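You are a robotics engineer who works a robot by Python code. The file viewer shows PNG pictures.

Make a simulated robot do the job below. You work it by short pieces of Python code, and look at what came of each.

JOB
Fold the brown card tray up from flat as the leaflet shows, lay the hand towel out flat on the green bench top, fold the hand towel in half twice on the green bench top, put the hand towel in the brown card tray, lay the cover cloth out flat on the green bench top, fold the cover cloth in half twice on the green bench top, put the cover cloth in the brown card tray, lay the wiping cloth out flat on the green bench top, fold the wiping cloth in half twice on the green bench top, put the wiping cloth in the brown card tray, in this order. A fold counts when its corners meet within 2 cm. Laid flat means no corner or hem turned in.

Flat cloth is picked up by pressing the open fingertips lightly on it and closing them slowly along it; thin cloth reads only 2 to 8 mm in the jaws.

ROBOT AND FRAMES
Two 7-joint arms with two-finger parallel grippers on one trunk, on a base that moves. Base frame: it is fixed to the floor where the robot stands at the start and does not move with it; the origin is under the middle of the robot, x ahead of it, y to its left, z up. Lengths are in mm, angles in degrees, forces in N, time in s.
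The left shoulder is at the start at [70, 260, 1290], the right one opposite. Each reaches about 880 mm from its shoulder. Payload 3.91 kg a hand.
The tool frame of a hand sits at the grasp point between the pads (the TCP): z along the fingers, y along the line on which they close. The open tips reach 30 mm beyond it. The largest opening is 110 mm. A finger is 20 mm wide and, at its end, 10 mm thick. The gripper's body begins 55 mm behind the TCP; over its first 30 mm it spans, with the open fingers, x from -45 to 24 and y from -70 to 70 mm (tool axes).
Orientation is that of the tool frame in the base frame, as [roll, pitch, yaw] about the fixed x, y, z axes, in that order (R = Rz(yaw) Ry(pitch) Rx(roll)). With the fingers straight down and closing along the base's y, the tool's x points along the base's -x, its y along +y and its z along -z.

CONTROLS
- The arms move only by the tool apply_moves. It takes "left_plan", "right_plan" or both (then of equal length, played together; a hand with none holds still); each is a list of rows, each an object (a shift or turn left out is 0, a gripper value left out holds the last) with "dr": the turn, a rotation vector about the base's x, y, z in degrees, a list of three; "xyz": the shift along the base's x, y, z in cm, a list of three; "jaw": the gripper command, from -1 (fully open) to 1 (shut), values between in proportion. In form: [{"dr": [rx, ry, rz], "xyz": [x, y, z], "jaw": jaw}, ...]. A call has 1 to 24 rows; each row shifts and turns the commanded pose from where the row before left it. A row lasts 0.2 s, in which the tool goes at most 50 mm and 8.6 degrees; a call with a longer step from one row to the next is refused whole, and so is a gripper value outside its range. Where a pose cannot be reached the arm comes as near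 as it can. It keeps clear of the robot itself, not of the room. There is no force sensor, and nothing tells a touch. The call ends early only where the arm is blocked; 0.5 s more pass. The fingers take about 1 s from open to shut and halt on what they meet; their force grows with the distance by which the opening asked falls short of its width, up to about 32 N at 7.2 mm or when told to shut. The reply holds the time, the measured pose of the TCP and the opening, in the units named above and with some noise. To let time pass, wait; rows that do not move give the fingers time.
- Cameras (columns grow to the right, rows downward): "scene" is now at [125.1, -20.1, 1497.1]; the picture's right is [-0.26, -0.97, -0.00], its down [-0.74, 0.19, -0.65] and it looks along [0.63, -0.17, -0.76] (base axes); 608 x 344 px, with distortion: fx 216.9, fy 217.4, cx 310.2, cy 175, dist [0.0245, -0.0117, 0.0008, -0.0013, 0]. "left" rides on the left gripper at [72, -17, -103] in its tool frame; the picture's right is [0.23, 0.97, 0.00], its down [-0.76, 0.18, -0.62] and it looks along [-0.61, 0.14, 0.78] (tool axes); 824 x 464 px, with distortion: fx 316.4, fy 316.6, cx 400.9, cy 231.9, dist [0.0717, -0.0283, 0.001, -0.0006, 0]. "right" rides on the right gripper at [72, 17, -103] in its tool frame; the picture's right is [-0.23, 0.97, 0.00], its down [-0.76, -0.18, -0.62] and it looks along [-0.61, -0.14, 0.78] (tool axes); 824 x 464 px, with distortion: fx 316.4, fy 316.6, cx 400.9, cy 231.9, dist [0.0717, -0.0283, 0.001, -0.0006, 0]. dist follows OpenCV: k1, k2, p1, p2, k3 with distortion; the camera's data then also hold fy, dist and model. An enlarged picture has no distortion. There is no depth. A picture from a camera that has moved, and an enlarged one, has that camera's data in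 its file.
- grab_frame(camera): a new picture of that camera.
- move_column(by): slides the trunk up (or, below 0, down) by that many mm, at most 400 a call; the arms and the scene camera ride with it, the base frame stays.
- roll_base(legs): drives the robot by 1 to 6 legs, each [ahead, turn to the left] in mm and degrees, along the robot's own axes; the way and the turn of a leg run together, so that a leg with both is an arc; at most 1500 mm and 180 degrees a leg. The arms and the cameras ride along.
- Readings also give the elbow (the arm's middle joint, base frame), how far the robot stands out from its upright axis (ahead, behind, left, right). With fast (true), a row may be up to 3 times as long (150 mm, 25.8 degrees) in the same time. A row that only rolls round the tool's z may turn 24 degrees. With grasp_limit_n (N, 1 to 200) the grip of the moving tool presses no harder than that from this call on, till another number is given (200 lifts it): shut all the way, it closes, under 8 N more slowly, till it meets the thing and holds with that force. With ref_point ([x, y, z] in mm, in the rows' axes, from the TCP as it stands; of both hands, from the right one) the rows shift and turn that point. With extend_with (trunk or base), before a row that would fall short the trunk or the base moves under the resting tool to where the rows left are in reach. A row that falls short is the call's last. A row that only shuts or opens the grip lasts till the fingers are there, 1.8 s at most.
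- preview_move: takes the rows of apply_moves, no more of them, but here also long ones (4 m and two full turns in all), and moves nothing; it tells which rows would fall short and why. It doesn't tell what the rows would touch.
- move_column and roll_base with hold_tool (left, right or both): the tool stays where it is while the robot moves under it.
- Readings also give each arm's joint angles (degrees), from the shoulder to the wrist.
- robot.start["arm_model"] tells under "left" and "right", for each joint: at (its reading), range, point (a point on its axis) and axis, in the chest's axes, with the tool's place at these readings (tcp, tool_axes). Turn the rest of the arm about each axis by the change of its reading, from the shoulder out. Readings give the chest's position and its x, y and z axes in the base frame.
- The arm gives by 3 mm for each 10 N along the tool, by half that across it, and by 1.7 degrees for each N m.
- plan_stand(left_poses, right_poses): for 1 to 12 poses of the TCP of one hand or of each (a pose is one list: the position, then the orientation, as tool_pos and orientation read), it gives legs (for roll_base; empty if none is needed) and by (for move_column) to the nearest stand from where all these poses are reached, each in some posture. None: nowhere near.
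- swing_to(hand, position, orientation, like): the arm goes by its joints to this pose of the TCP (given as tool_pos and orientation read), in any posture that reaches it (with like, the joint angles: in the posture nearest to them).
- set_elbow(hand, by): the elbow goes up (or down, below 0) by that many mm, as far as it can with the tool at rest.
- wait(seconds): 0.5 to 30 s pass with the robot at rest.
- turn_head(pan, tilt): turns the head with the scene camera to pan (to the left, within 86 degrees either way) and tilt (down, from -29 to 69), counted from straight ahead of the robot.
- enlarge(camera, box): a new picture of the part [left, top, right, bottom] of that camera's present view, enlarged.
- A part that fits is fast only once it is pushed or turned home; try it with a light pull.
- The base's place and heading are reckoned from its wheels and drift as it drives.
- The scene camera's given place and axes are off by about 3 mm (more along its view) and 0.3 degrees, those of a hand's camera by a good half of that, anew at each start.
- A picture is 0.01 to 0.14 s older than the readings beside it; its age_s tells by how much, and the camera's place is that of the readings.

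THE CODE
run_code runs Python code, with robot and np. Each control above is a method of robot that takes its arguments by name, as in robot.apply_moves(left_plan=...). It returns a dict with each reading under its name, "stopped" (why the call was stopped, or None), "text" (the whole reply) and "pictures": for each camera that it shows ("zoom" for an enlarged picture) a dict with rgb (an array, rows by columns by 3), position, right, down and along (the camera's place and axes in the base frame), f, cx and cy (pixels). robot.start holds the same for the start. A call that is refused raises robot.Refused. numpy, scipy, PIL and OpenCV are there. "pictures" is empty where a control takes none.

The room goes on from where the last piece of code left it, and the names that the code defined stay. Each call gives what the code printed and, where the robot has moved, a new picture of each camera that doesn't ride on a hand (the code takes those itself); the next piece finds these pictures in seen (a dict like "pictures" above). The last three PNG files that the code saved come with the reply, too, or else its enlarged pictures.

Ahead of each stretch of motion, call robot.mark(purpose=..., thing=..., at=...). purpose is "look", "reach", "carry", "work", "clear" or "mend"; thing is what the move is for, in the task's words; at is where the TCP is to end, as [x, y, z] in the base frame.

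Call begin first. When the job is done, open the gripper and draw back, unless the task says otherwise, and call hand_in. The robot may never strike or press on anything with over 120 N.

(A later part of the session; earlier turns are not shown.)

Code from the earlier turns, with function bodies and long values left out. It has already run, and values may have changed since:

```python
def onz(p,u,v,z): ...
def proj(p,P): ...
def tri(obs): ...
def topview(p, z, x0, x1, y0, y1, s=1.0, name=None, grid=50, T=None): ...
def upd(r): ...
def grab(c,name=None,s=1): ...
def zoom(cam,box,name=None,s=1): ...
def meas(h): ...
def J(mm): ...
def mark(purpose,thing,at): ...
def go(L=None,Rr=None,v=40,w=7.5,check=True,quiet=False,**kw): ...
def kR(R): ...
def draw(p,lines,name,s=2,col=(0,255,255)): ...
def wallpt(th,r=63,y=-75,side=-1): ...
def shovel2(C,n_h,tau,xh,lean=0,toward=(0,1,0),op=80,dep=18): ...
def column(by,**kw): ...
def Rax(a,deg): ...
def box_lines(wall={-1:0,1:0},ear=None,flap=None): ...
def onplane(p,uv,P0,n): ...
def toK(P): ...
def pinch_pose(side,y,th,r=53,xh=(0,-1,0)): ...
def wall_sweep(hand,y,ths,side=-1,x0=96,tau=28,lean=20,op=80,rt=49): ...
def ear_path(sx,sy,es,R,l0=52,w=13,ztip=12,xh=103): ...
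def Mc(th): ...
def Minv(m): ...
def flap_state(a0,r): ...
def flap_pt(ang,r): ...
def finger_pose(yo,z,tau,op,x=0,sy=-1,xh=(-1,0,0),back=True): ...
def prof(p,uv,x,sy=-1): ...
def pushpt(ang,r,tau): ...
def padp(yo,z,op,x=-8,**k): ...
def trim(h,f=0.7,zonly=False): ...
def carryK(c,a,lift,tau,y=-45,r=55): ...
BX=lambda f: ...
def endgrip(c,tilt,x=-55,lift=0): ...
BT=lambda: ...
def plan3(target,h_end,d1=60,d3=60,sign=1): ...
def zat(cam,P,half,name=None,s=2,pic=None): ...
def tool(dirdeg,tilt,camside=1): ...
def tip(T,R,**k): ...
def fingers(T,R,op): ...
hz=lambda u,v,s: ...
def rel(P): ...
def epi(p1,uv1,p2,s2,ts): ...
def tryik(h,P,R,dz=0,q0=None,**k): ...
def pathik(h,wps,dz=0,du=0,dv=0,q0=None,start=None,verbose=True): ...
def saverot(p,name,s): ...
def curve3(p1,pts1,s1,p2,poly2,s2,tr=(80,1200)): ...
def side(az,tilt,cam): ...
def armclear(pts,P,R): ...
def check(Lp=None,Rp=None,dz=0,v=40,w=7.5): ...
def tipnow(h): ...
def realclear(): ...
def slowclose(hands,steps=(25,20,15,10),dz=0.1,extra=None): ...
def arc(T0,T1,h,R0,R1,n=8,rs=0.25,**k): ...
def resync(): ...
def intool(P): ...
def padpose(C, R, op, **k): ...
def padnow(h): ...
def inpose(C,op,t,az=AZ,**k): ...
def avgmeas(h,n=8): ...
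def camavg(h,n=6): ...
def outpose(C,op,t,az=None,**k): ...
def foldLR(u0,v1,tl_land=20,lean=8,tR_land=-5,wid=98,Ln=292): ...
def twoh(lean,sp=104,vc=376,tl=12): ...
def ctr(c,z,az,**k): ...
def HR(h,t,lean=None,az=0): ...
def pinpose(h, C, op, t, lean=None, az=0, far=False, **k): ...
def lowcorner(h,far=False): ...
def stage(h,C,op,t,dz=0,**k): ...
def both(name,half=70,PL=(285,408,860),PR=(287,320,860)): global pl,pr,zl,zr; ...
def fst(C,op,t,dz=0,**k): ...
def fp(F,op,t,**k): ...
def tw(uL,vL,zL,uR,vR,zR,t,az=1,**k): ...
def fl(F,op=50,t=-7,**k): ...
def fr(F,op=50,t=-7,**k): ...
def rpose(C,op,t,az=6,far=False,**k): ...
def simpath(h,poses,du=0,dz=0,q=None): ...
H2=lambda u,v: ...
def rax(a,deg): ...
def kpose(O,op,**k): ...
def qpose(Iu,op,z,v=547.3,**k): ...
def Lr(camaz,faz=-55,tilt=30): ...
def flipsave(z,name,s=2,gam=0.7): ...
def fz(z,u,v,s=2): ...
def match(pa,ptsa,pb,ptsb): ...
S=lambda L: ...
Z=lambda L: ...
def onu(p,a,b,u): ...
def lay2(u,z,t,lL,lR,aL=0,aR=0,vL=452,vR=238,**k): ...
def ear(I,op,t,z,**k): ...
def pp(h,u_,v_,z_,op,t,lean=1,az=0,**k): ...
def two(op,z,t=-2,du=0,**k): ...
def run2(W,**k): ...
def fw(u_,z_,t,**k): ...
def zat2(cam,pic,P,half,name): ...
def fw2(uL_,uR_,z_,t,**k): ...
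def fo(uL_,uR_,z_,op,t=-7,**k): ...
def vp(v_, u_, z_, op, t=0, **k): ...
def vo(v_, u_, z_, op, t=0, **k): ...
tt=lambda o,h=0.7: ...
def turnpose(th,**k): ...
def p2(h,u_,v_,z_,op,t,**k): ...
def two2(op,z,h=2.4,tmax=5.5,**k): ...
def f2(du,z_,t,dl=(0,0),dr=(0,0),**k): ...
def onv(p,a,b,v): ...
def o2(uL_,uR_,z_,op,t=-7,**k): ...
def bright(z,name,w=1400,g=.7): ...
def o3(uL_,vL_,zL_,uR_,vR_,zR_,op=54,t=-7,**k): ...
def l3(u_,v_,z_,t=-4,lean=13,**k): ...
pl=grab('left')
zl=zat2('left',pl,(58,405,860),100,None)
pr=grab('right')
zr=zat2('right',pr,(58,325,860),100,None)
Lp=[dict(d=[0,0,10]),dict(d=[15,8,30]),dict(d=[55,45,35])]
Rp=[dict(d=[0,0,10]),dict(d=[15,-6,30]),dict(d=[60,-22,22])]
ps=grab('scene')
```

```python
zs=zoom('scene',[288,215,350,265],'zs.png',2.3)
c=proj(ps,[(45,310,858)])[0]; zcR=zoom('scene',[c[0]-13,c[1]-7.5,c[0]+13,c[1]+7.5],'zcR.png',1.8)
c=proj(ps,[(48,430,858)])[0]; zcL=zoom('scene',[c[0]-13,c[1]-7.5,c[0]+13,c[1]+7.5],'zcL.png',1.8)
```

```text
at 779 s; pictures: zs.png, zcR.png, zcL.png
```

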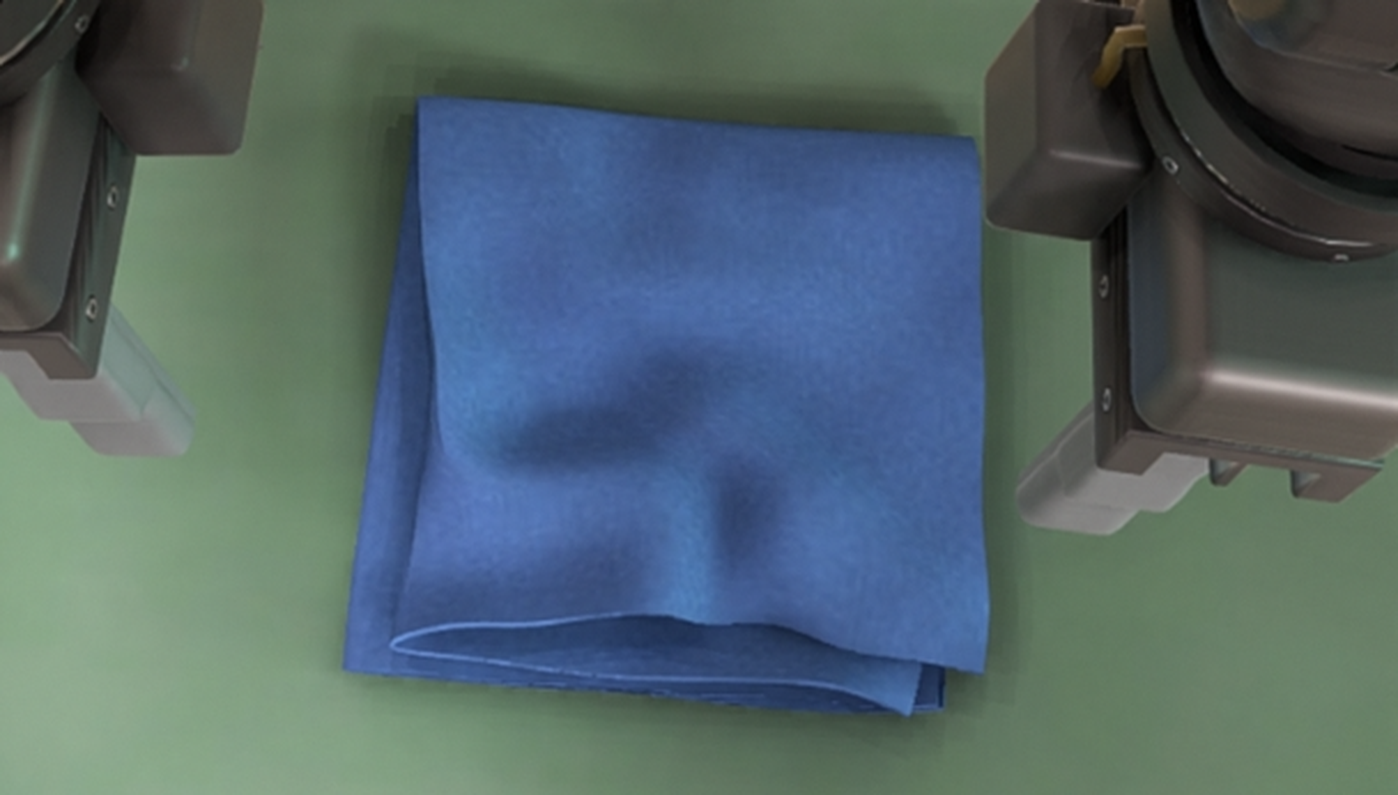

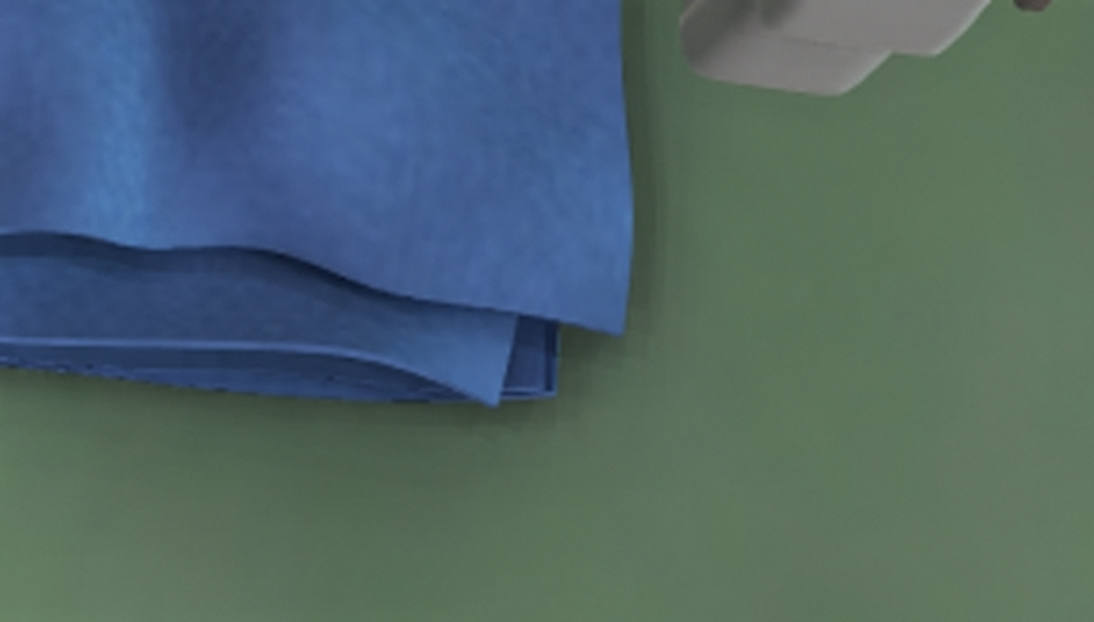

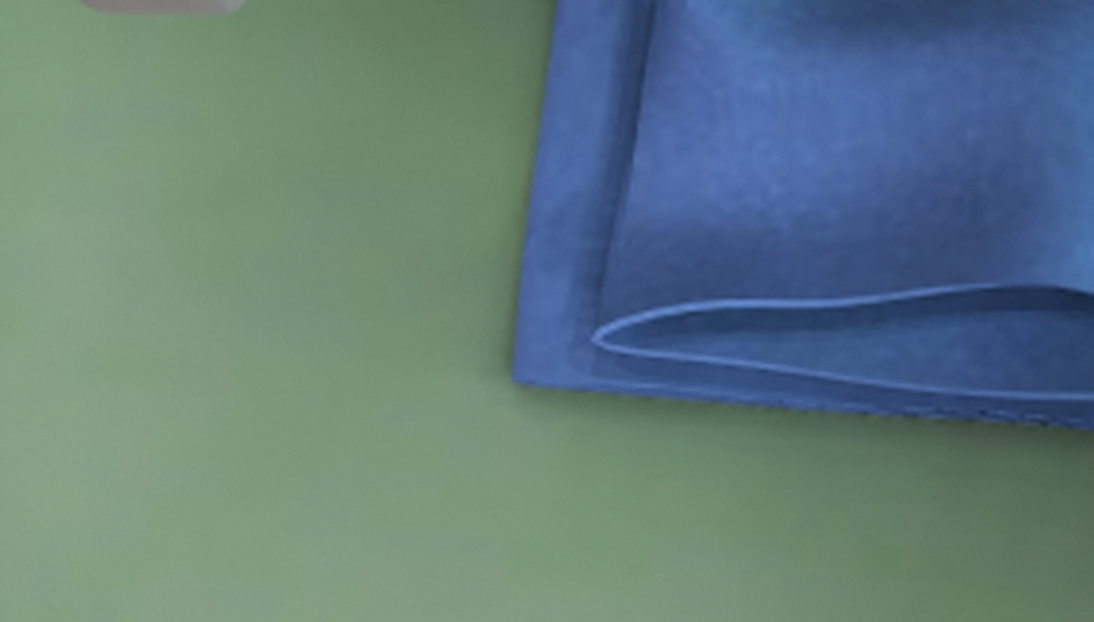

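```python
sc=1300/824
P={}
for n_,a,b in [('top',(863,211),(624,333)),('third',(926,284),(498,405)),('second',(905,250),(549,391)),('bottom',(903,236),(556,398))]:
    P[n_],e=tri([(zr,*hz(*a,sc)),(zcR,*hz(*b,1.8))]); print(n_,P[n_].round(1),e)
ks=list(P)
for i in range(4):
    for j in range(i): print(ks[i],ks[j],np.linalg.norm(P[ks[i]]-P[ks[j]]).round(1))
a,e=tri([(zl,*hz(441,218,sc)),(zcL,*hz(513,381,1.8))]); print(a.round(1),e)
b,e=tri([(zl,*hz(450,293,sc)),(zcL,*hz(594,340,1.8))]); print(b.round(1),e,np.linalg.norm(a-b))
```

```text
top [ 44.1 299.8 862.8] [0.7, 0.7]
third [ 35.  315.3 863.2] [0.7, 0.7]
second [ 37.5 309.1 861.6] [0.9, 0.9]
bottom [ 37.1 308.  859.3] [0.9, 0.9]
third top 18.1
second top 11.5
second third 6.9
bottom top 11.4
bottom third 8.5
bottom second 2.5
[ 39.6 436.  851.5] [1.5, 1.5]
[ 43.3 425.8 859.2] [1.4, 1.4] 13.314054881032295
at 779 s; pictures: none, as the robot has not moved
```

```python
def l4(v_,z_,**k): return pinpose('left',(60,v_,z_),24,0,lean=11,az=0,**k)
def r4(z_,**k): return pinpose('right',(32.0,319.5,z_),50,-5,lean=10,az=0,far=True,**k)
Lp=[l4(403,885),l4(403,872)]
Rp=[r4(888),r4(876)]
check(Lp+[l4(403,851.5),l4(422,851.5)],Rp+[r4(851)])
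```

```text
left rows 6 err 0 margin 17 leaf 52 shelf 566 bodyz 932 q [53, 12, -103, 98, -60, -37, 74] elb [ 104.  703. 1197.]
right rows 6 err 0 margin 21 leaf 291 shelf 161 bodyz 928 q [51, 16, -108, 109, -61, -39, 85] elb [ 120.   55. 1191.]
every row is in reach
at 779 s; pictures: scene
```

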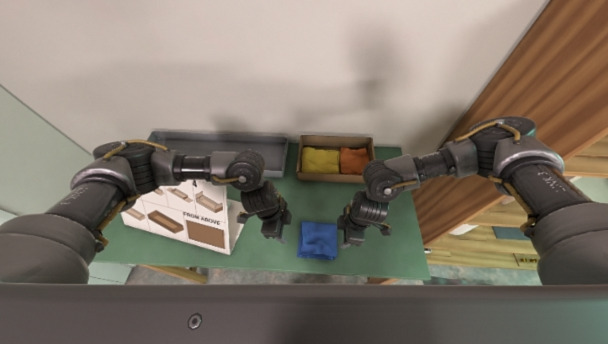

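```python
mark('mend','wiping cloth',(72,419,883))
go(Lp,Rp); realclear()
print(lowcorner('left'),lowcorner('right',True))
pr=grab('right'); zr=zat2('right',pr,(45,322,862),70,None)
p,R=meas('right'); Tt=p+R[:,2]*30; Tt[2]-=14
draw(zr,fingers(Tt,R,50),'zr.png',1.6)
pl=grab('left'); zl=zat2('left',pl,(72,408,862),85,None); bright(zl,'zl.png',1300)
```

```text
left at [ 73.  401.5 905.2] err [1.  1.6 2. ] ang 0.6 open 23.8 q [54, 9, -101, 99, -65, -36, 79] elb [ 112.  682. 1207.]
right at [ 11.9 323.6 909.4] err [2.2 0.8 0.3] ang 0.3 open 50.0 q [61, 12, -119, 113, -55, -36, 95] elb [ 154.   77. 1238.]
left leaf/shelf/bodyz [ 61. 568. 954.]
right leaf/shelf/bodyz [291. 210. 953.]
[ 61.  404.7 874.1] [ 34.3 320.2 876.3]
at 780 s; pictures: scene, zr.png, zl.png
```

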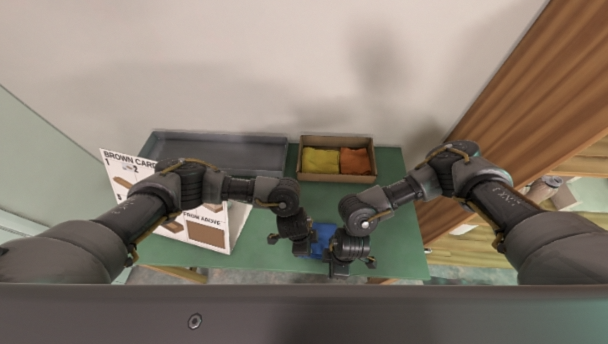

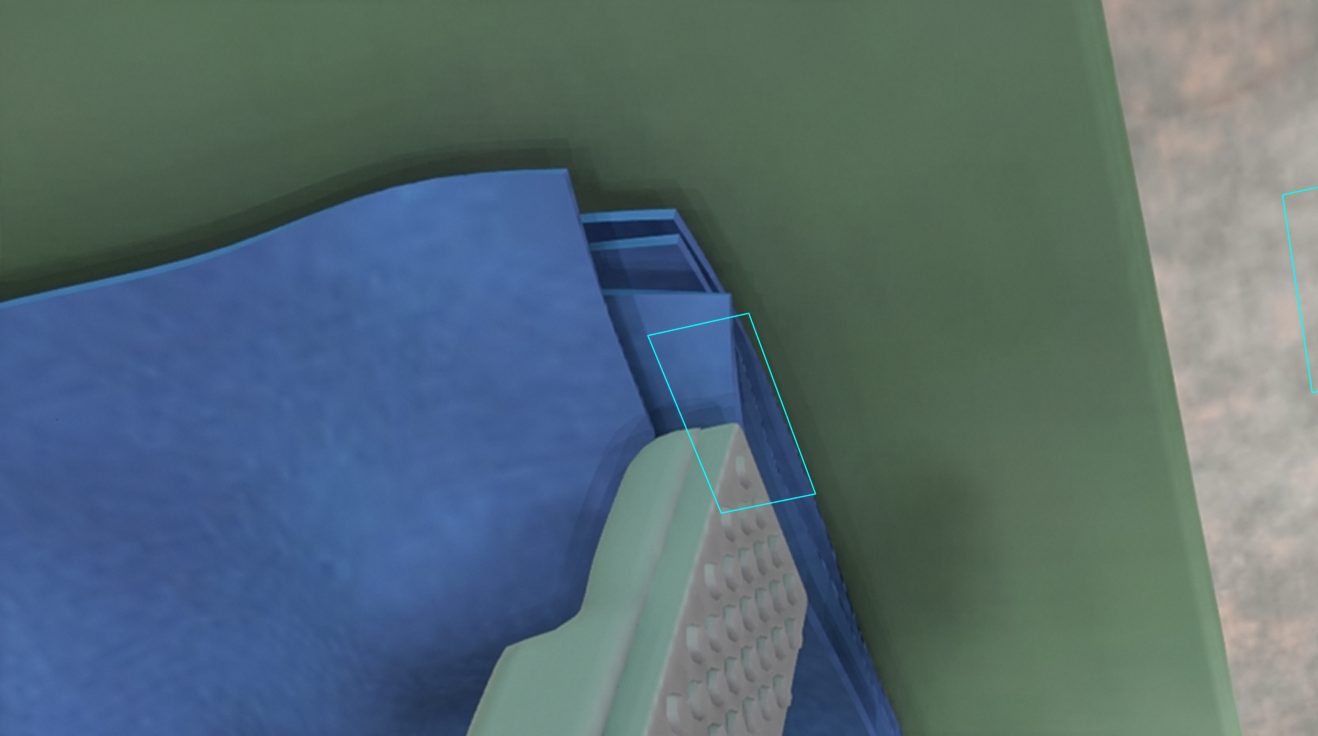

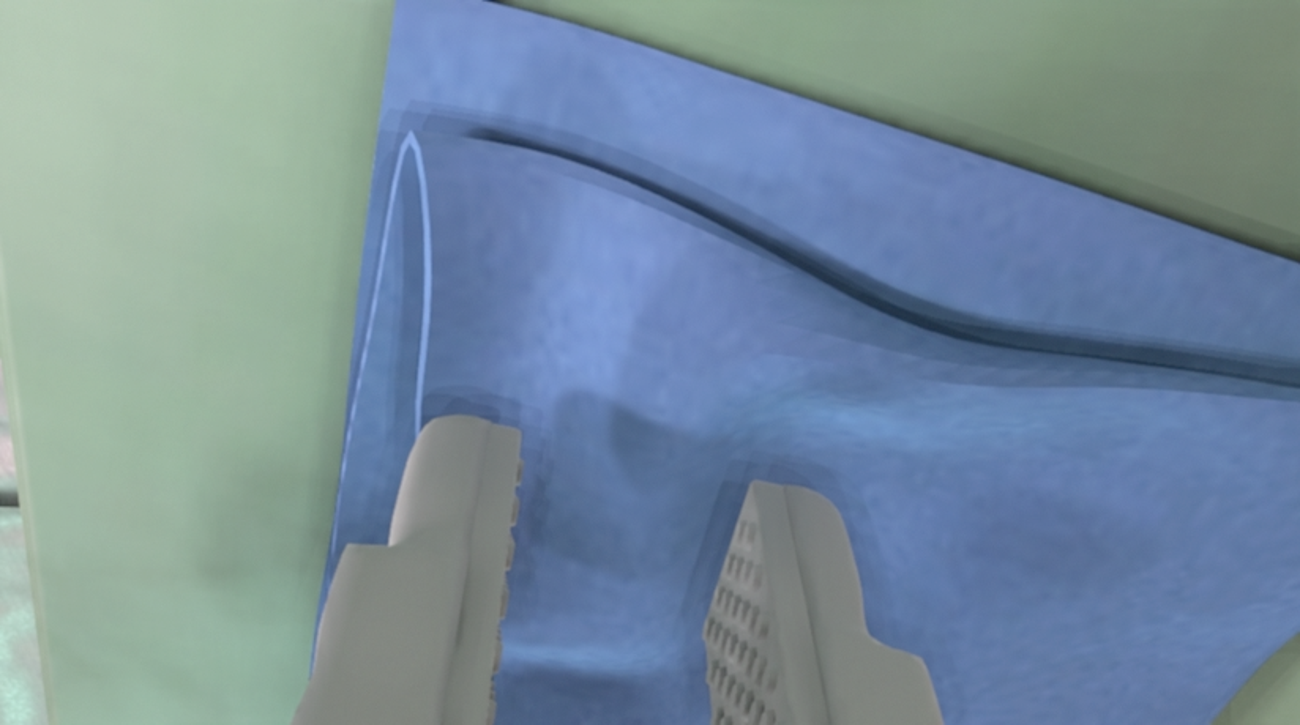

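```python
def r4(z_,**k): return pinpose('right',(33.3,320.5,z_),50,-5,lean=10,az=0,far=True,**k)
go([None,l4(403,861),l4(403,851.5,n=2),l4(415,851.5,v=4),dict(n=1)],[r4(860),r4(850.8),None,None,None],check=False)
print(lowcorner('left'),lowcorner('right',True))
pl=grab('left'); zl=zat2('left',pl,(72,412,858),95,None); bright(zl,'zl.png',1300)
pr=grab('right'); zr=zat2('right',pr,(58,325,860),90,None); bright(zr,'zr.png',1300)
```

```text
left at [ 71.5 409.1 885.4] err [-0.5 -2.7  2.7] ang 0.6 open 23.8 q [52, 11, -102, 97, -61, -36, 73] elb [ 102.  698. 1194.]
right at [ 13.3 325.1 887.2] err [2.3 1.3 3.3] ang 0.8 open 49.8 q [59, 12, -120, 109, -51, -36, 89] elb [ 147.   80. 1229.]
[ 59.4 412.1 854.3] [ 35.8 322.2 854.2]
at 782 s; pictures: scene, zl.png, zr.png
```

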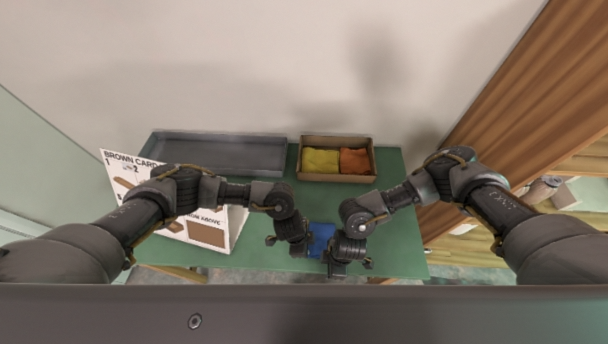

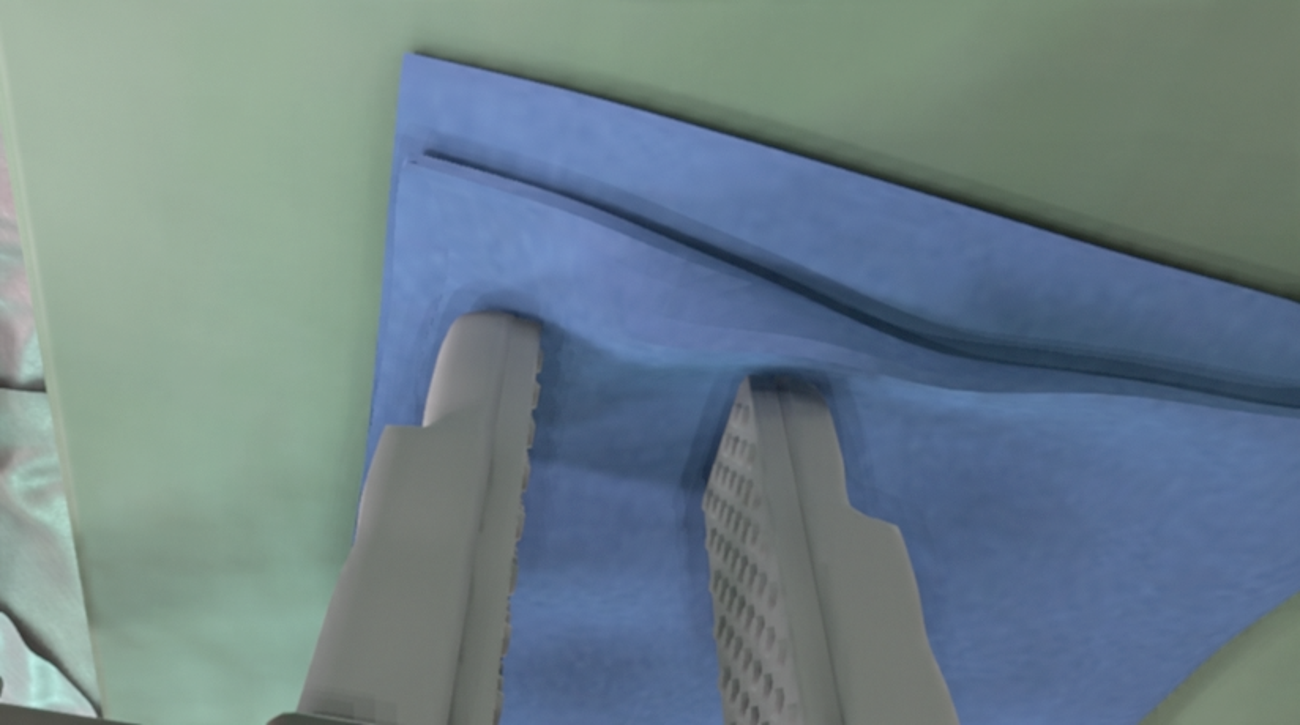

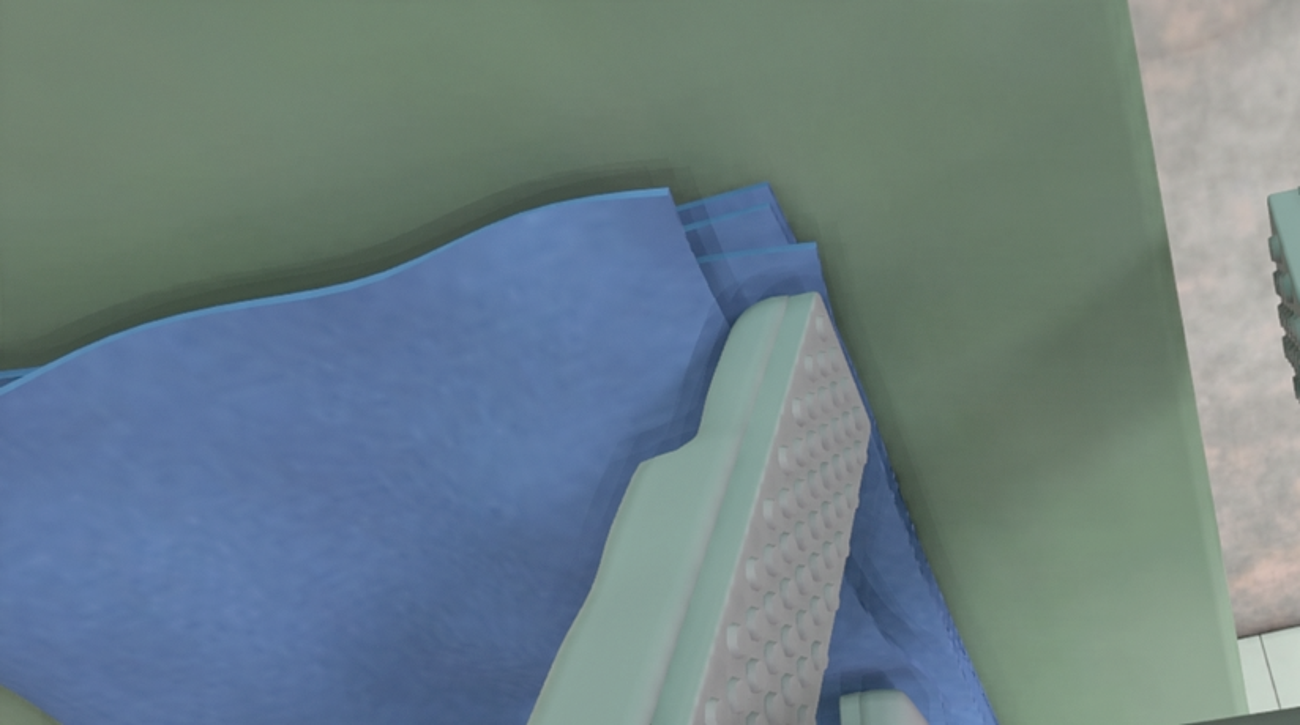

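```python
print([onz(zl,*hz(*q,sc),854).round(1) for q in [(405,53),(405,160)]],[onz(zr,*hz(*q,sc),z).round(1) for q,z in [((668,188),863),((768,184),853),((817,243),857)]])
go([l4(427,851.8,v=4),dict(n=1)],None,check=False)
print(lowcorner('left'),lowcorner('right',True))
pl=grab('left'); zl=zat2('left',pl,(72,415,858),100,None); bright(zl,'zl.png',1300)
pr=grab('right'); zr=zat2('right',pr,(58,325,860),90,None); bright(zr,'zr.png',1300)
```

```text
[array([ 40.7, 439.1, 854. ]), array([ 41.6, 427.6, 854. ])] [array([ 43.9, 303.4, 863. ]), array([ 37.2, 311.7, 853. ]), array([ 33.8, 317.8, 857. ])]
left at [ 70.2 423.2 885. ] err [-1.8 -0.7  2. ] ang 0.6 open 23.0 q [52, 13, -102, 99, -60, -37, 73] elb [ 100.  710. 1196.]
right at [ 13.3 325.4 887.2] err [2.3 1.6 3.3] ang 0.8 open 49.8 q [59, 12, -120, 109, -51, -36, 89] elb [ 147.   81. 1224.]
[ 58.6 426.1 853.9] [ 35.8 322.4 854.2]
at 783 s; pictures: scene, zl.png, zr.png
```

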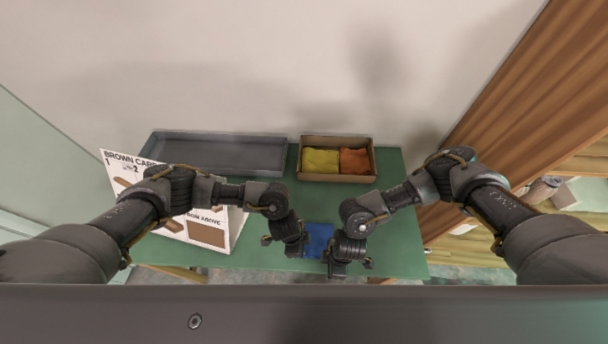

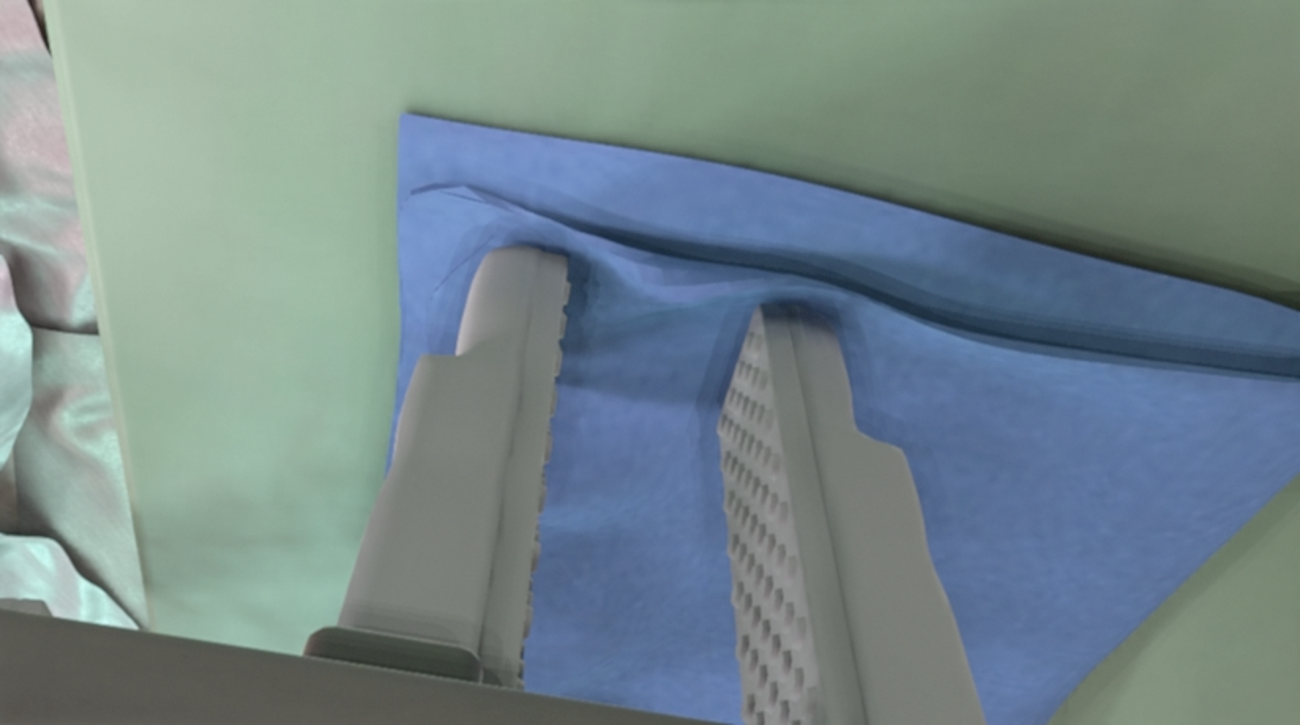

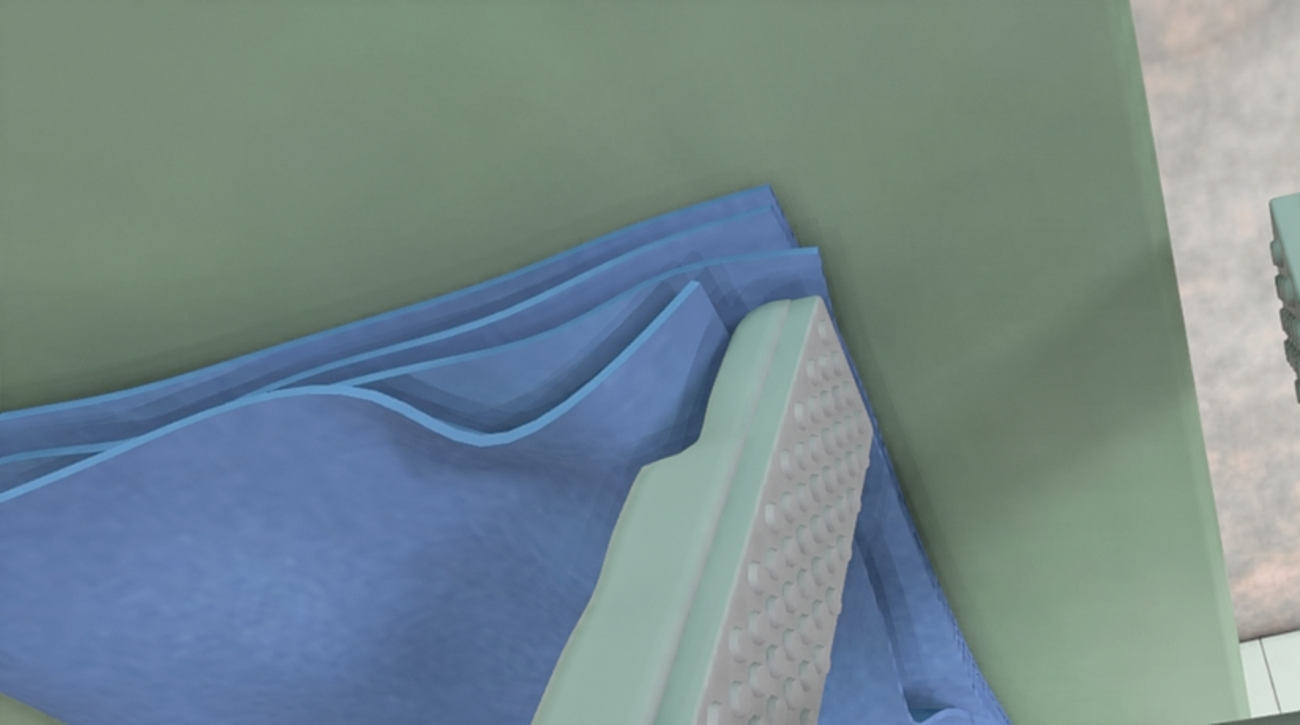

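```python
go(None,[dict(d=[-2,0,6]),dict(d=[-6,-4,22])],check=False)
upd(robot.wait(seconds=4))
pr=grab('right'); zr=zat2('right',pr,(58,325,860),90,None); bright(zr,'zr0.png',1100)
mark('clear','wiping cloth',(100,280,945))
Lp=[dict(d=[0,0,10]),dict(d=[8,10,30]),dict(d=[30,45,35])]
Rp=[None,dict(d=[25,-12,20]),dict(d=[55,-25,12])]
go(Lp,Rp); realclear()
ps=grab('scene'); zs=zoom('scene',[288,215,350,265],'zs.png',2.3)
pl=grab('left'); pr=grab('right'); zl=zat2('left',pl,(80,420,858),95,None); zr=zat2('right',pr,(80,320,858),95,None); bright(zr,'zr.png',1300)
```

```text
left at [ 69.9 423.3 884.8] err [-2.1 -0.6  1.8] ang 0.6 open 23.3 q [52, 13, -102, 99, -61, -37, 73] elb [ 100.  710. 1196.]
right at [  3.4 320.5 910. ] err [ 0.4  0.7 -1.9] ang 0.4 open 50.0 q [61, 12, -119, 115, -55, -37, 96] elb [ 155.   78. 1235.]
left at [108.3 479.5 957. ] err [-1.7  0.7 -1. ] ang 0.5 open 23.6 q [61, 22, -98, 110, -69, -30, 78] elb [ 120.  766. 1253.]
right at [ 83.3 282.4 943.2] err [ 0.3 -0.4 -0.7] ang 0.3 open 50.0 q [69, 21, -115, 114, -55, -26, 87] elb [ 170.   23. 1287.]
left leaf/shelf/bodyz [  55.  638. 1006.]
right leaf/shelf/bodyz [326. 150. 987.]
at 790 s; pictures: scene, zr0.png, zs.png, zr.png
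```

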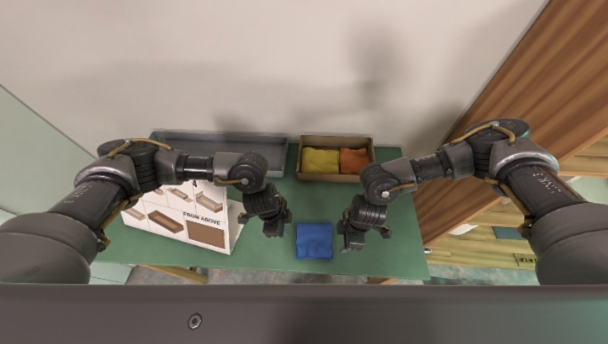

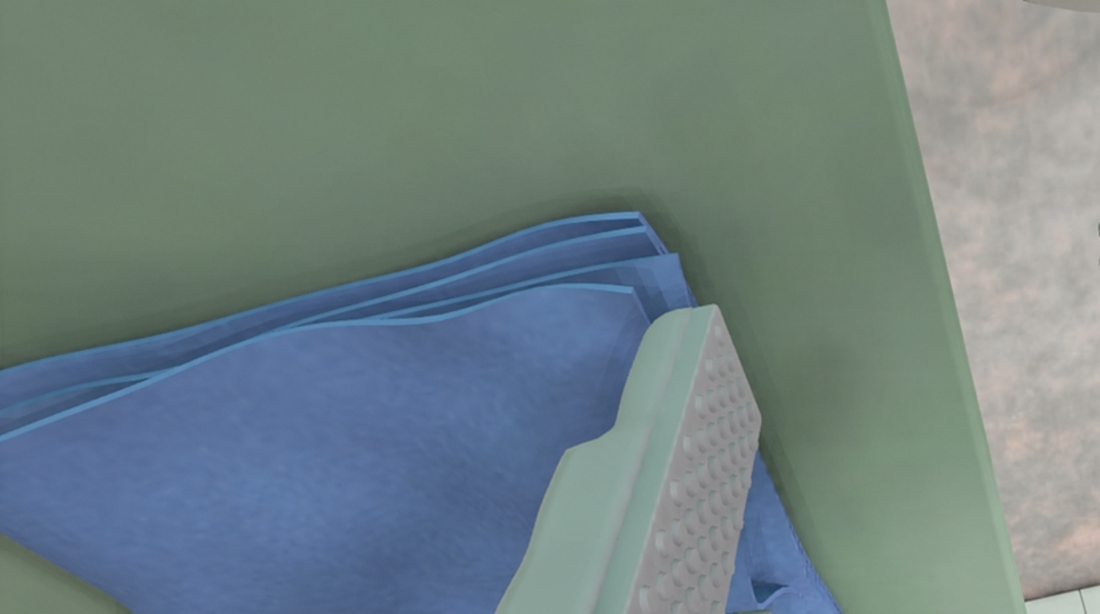

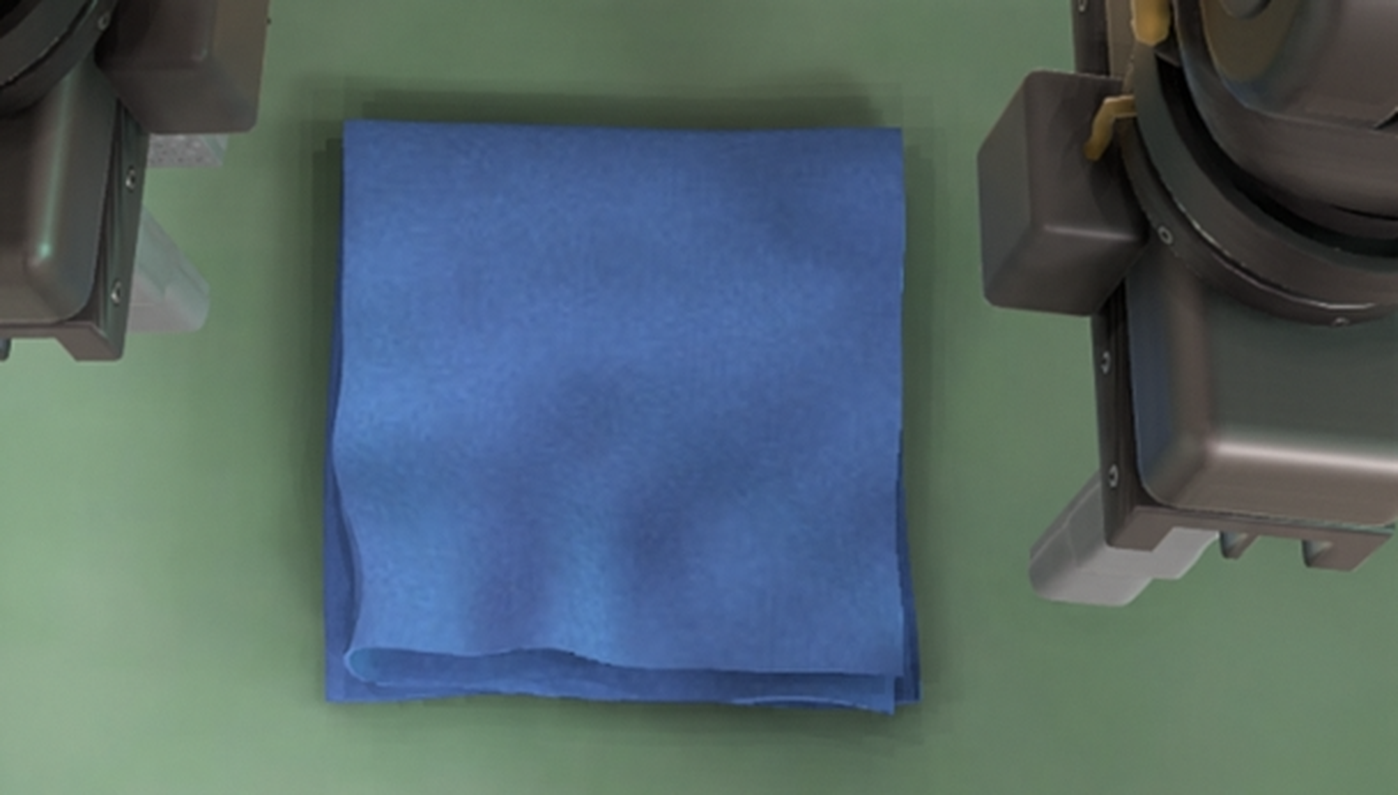

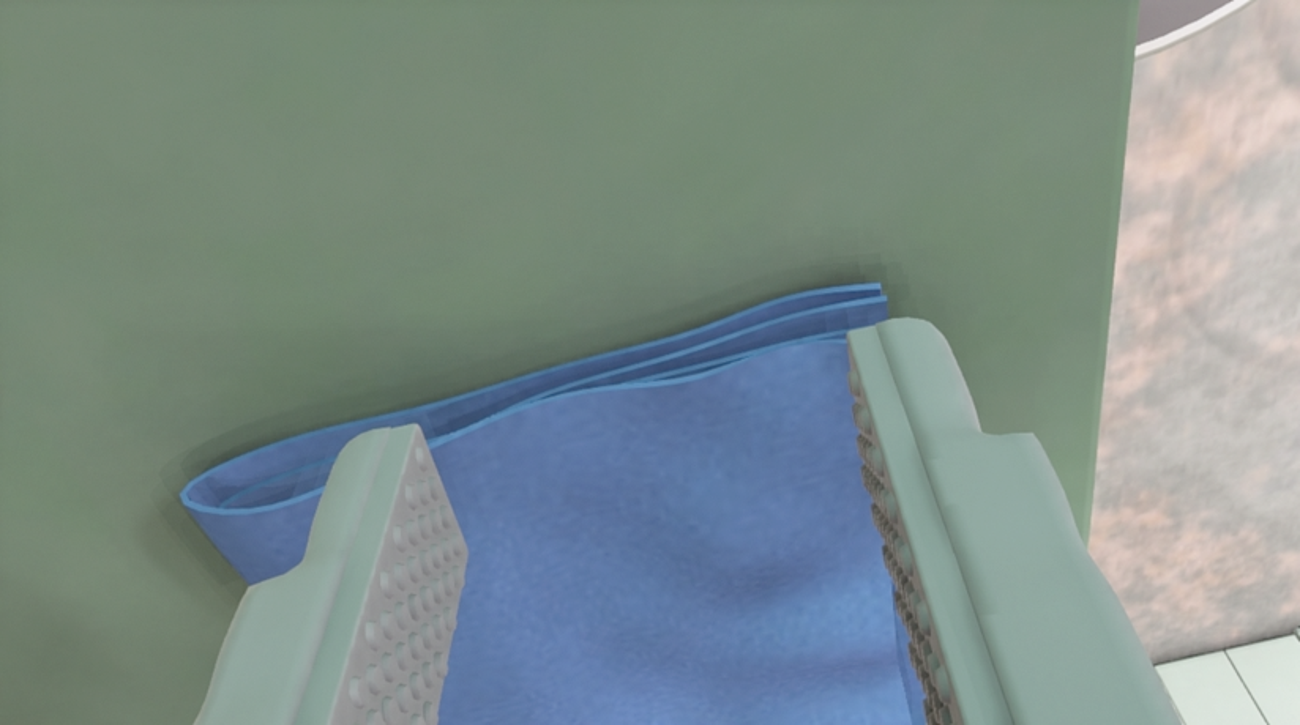

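```python
Q={n_:onz(zs,*hz(*q,2.3),z).round(1) for n_,q,z in [('farL',(345,121),861),('farR',(901,128),861),('lowL',(326,700),855),('upL',(345,660),864),('bot',(919,700),861),('third',(893,712),864),('top',(902,675),866)]}
print(Q)
Cm=(Q['farL']+Q['farR'])/2; d_=Q['farL']-Q['farR']; azp=np.degrees(np.arctan2(-d_[0],d_[1])); print(Cm,azp)
Lp=[dict(d=[30,10,50]),tip((190,520,1110),HR('left',10,10),j=J(60))]
Rp=[rpose((120,340,905),40,0,az=azp),rpose((Cm[0]-35,Cm[1],885),40,-4,az=azp)]
check(Lp,Rp)
print(); simpath('right',[rpose((380,360,1040),8,18,az=0),rpose((378,360,1000),8,18,az=0),rpose((440,360,940),8,20,az=0),rpose((492,360,884),8,20,az=0)],du=125)
simpath('left',[Lp[-1]]+[tip((190+s,520,1110),HR('left',10,10)) for s in ()]);
for s in (40,80,125): simpath('left',[tip((190+s,520,1110),HR('left',10,10))],du=s)
```

```text
{'farL': array([159.8, 443.3, 861. ]), 'farR': array([163.5, 315.2, 861. ]), 'lowL': array([ 33.7, 438.1, 855. ]), 'upL': array([ 40., 434., 864.]), 'bot': array([ 37.8, 312.8, 861. ]), 'third': array([ 34.5, 318.5, 864. ]), 'top': array([ 41.6, 316.7, 866. ])}
[161.7 379.2 861. ] 1.6544532425249747
left rows 7 err 0 margin 16 leaf 38 shelf 640 bodyz 1024 q [95, 27, -105, 126, -68, -15, 95] elb [ 153.  797. 1455.]
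right rows 7 err 0 margin 16 leaf 206 shelf 183 bodyz 964 q [66, 0, -110, 82, -68, -17, 83] elb [ 172.  165. 1271.]
every row is in reach

[ 384.  360. 1041.] err 0 margin 14 leaf 245 shelf 264 bodyz 1100 [91, 2, -114, 101, -70, -21, 101] elb [ 334.  152. 1423.]
[ 382.  360. 1001.] err 0 margin 15 leaf 245 shelf 262 bodyz 1060 [84, 2, -113, 96, -69, -26, 97] elb [ 331.  150. 1380.]
[444. 360. 941.] err 0 margin 20 leaf 284 shelf 256 bodyz 997 [71, 4, -104, 76, -64, -33, 71] elb [ 313.  139. 1304.]
[496. 360. 885.] err 0 margin 23 leaf 334 shelf 273 bodyz 941 [62, 0, -93, 51, -54, -34, 43] elb [ 287.  163. 1252.]
[ 190.  520. 1110.] err 0 margin 18 leaf 96 shelf 676 bodyz 1176 [96, 26, -107, 126, -66, -15, 95] elb [ 153.  795. 1462.]
[ 230.  520. 1110.] err 0 margin 18 leaf 96 shelf 676 bodyz 1176 [96, 26, -107, 126, -66, -15, 95] elb [ 193.  795. 1462.]
[ 270.  520. 1110.] err 0 margin 18 leaf 99 shelf 676 bodyz 1176 [96, 26, -107, 126, -66, -15, 95] elb [ 233.  795. 1462.]
[ 315.  520. 1110.] err 0 margin 18 leaf 107 shelf 676 bodyz 1176 [96, 26, -107, 126, -66, -15, 95] elb [ 278.  795. 1462.]
at 790 s; pictures: scene
```

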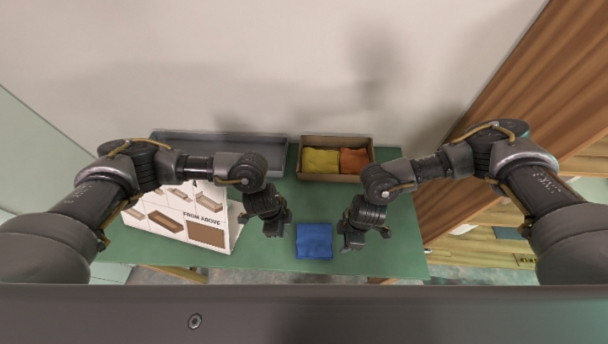

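```python
upd(robot.wait(seconds=1.0))
Lp=[dict(d=[15,-2,75],R=HR('left',3,8)),tip((185,535,1135),HR('left',10,10),j=J(60))]
Rp=[rpose((100,330,908),41,0,az=azp),rpose((126,379,885),41,-4,az=azp)]
check(Lp,Rp)
```

```text
left rows 6 err 0 margin 12 leaf 62 shelf 630 bodyz 1044 q [100, 29, -107, 129, -67, -12, 97] elb [ 146.  811. 1484.]
right rows 6 err 0 margin 16 leaf 206 shelf 199 bodyz 963 q [67, 0, -111, 83, -67, -16, 84] elb [ 174.  166. 1273.]
every row is in reach
at 791 s; pictures: scene
```

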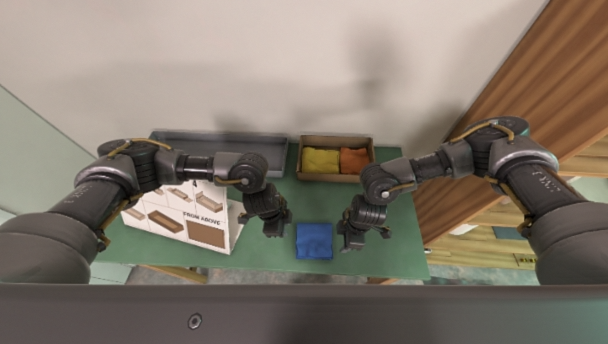

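```python
mark('reach','wiping cloth',(147,380,884))
go(Lp,Rp); realclear()
pr=grab('right'); zr=zat2('right',pr,(145,370,860),95,None)
p,R=meas('right'); Tt=p+R[:,2]*30; Tt[2]=857
draw(zr,fingers(Tt,R,41),'zr.png',1.6)
a=topview(pr,858,90,200,300,450,s=6,grid=10,name='t.png')
print(lowcorner('right'),lowcorner('right',True))
```

```text
left at [ 179.3  541.6 1161.7] err [-0.5  1.5 -2.4] ang 0.3 open 59.5 q [98, 30, -104, 130, -69, -12, 97] elb [ 143.  815. 1470.]
right at [150.3 379.9 912.3] err [ 1.8  0.2 -1.2] ang 0.2 open 41.1 q [70, -2, -116, 83, -63, -13, 86] elb [ 180.  173. 1286.]
left leaf/shelf/bodyz [  98.  693. 1199.]
right leaf/shelf/bodyz [205. 298. 962.]
[128.  370.3 883.8] [169.  371.4 881. ]
at 793 s; pictures: scene, zr.png, t.png
```

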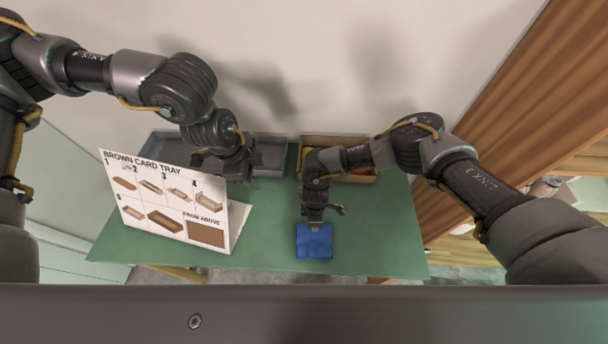

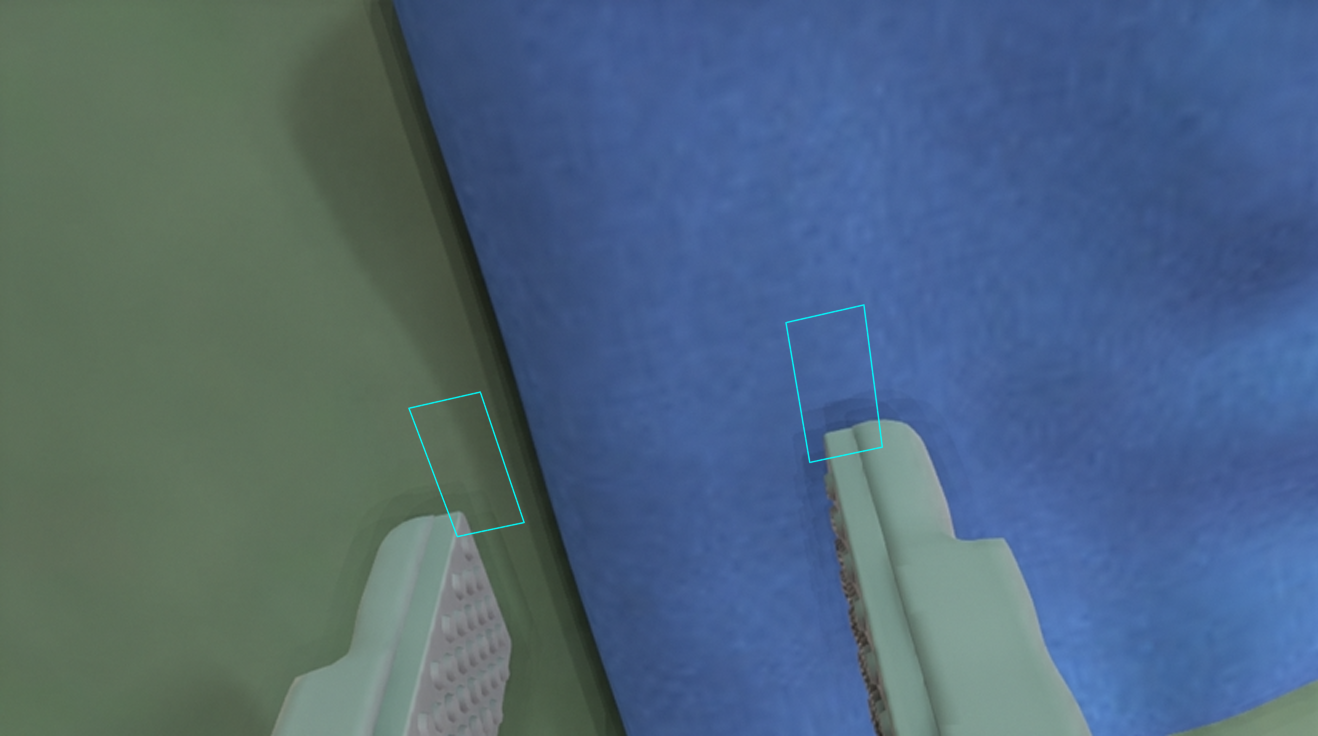

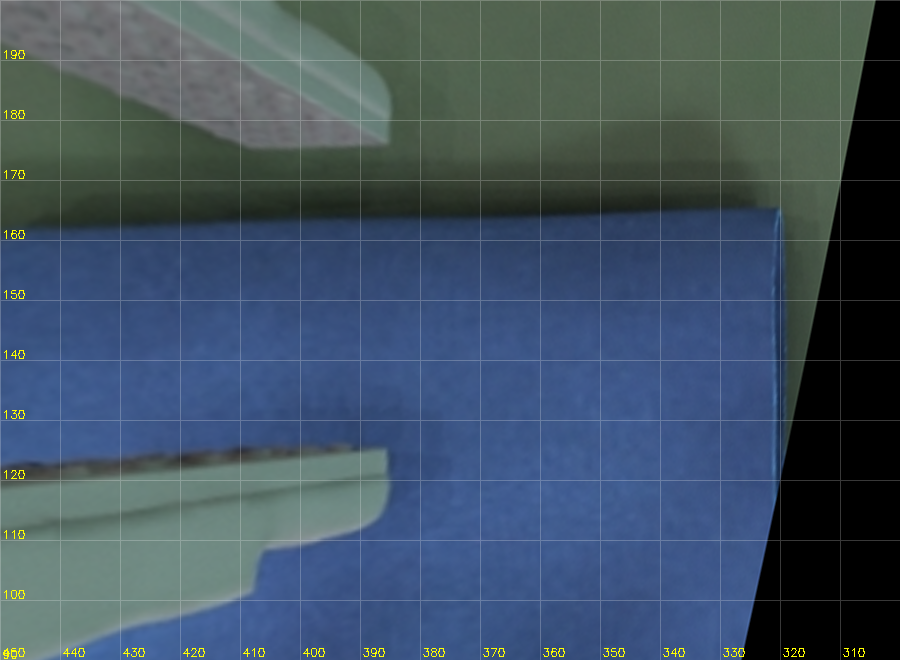

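```python
C0=(126,380)
def pk(op,z,**k): return rpose((C0[0],C0[1],z),op,-5,az=azp,**k)
go(None,[pk(41,866),pk(41,853.0,n=2)],check=False)
print(lowcorner('right'),lowcorner('right',True))
pr=grab('right'); zr=zat2('right',pr,(145,370,858),100,None); bright(zr,'zr0.png',1100)
go(None,[pk(o,853.0) for o in (37,33,29)]+[pk(25,853.0,n=2)],check=False)
print(lowcorner('right'),lowcorner('right',True))
pr=grab('right'); zr=zat2('right',pr,(140,365,858),120,None); bright(zr,'zr.png',1300)
ps=grab('scene'); zs=zoom('scene',[285,212,350,265],'zs.png',1.8)
```

```text
left at [ 177.5  542.2 1161.4] err [-2.3  2.  -2.7] ang 0.2 open 59.5 q [98, 30, -104, 130, -69, -12, 96] elb [ 147.  816. 1472.]
right at [149.8 382.4 882.5] err [0.7 1.7 1.4] ang 0.4 open 41.1 q [66, -3, -117, 76, -60, -13, 82] elb [ 171.  181. 1265.]
[127.1 372.8 854.2] [168.1 373.9 850.9]
left at [ 178.3  541.  1160.8] err [-1.5  0.9 -3.3] ang 0.3 open 59.5 q [98, 30, -104, 130, -69, -12, 96] elb [ 145.  815. 1470.]
right at [143.7 382.8 881.8] err [2.6 2.4 0. ] ang 0.2 open 24.0 q [66, -3, -117, 78, -60, -13, 82] elb [ 170.  183. 1266.]
[129.3 373.5 852.9] [153.2 374.2 850.8]
at 795 s; pictures: scene, zr0.png, zr.png, zs.png
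```

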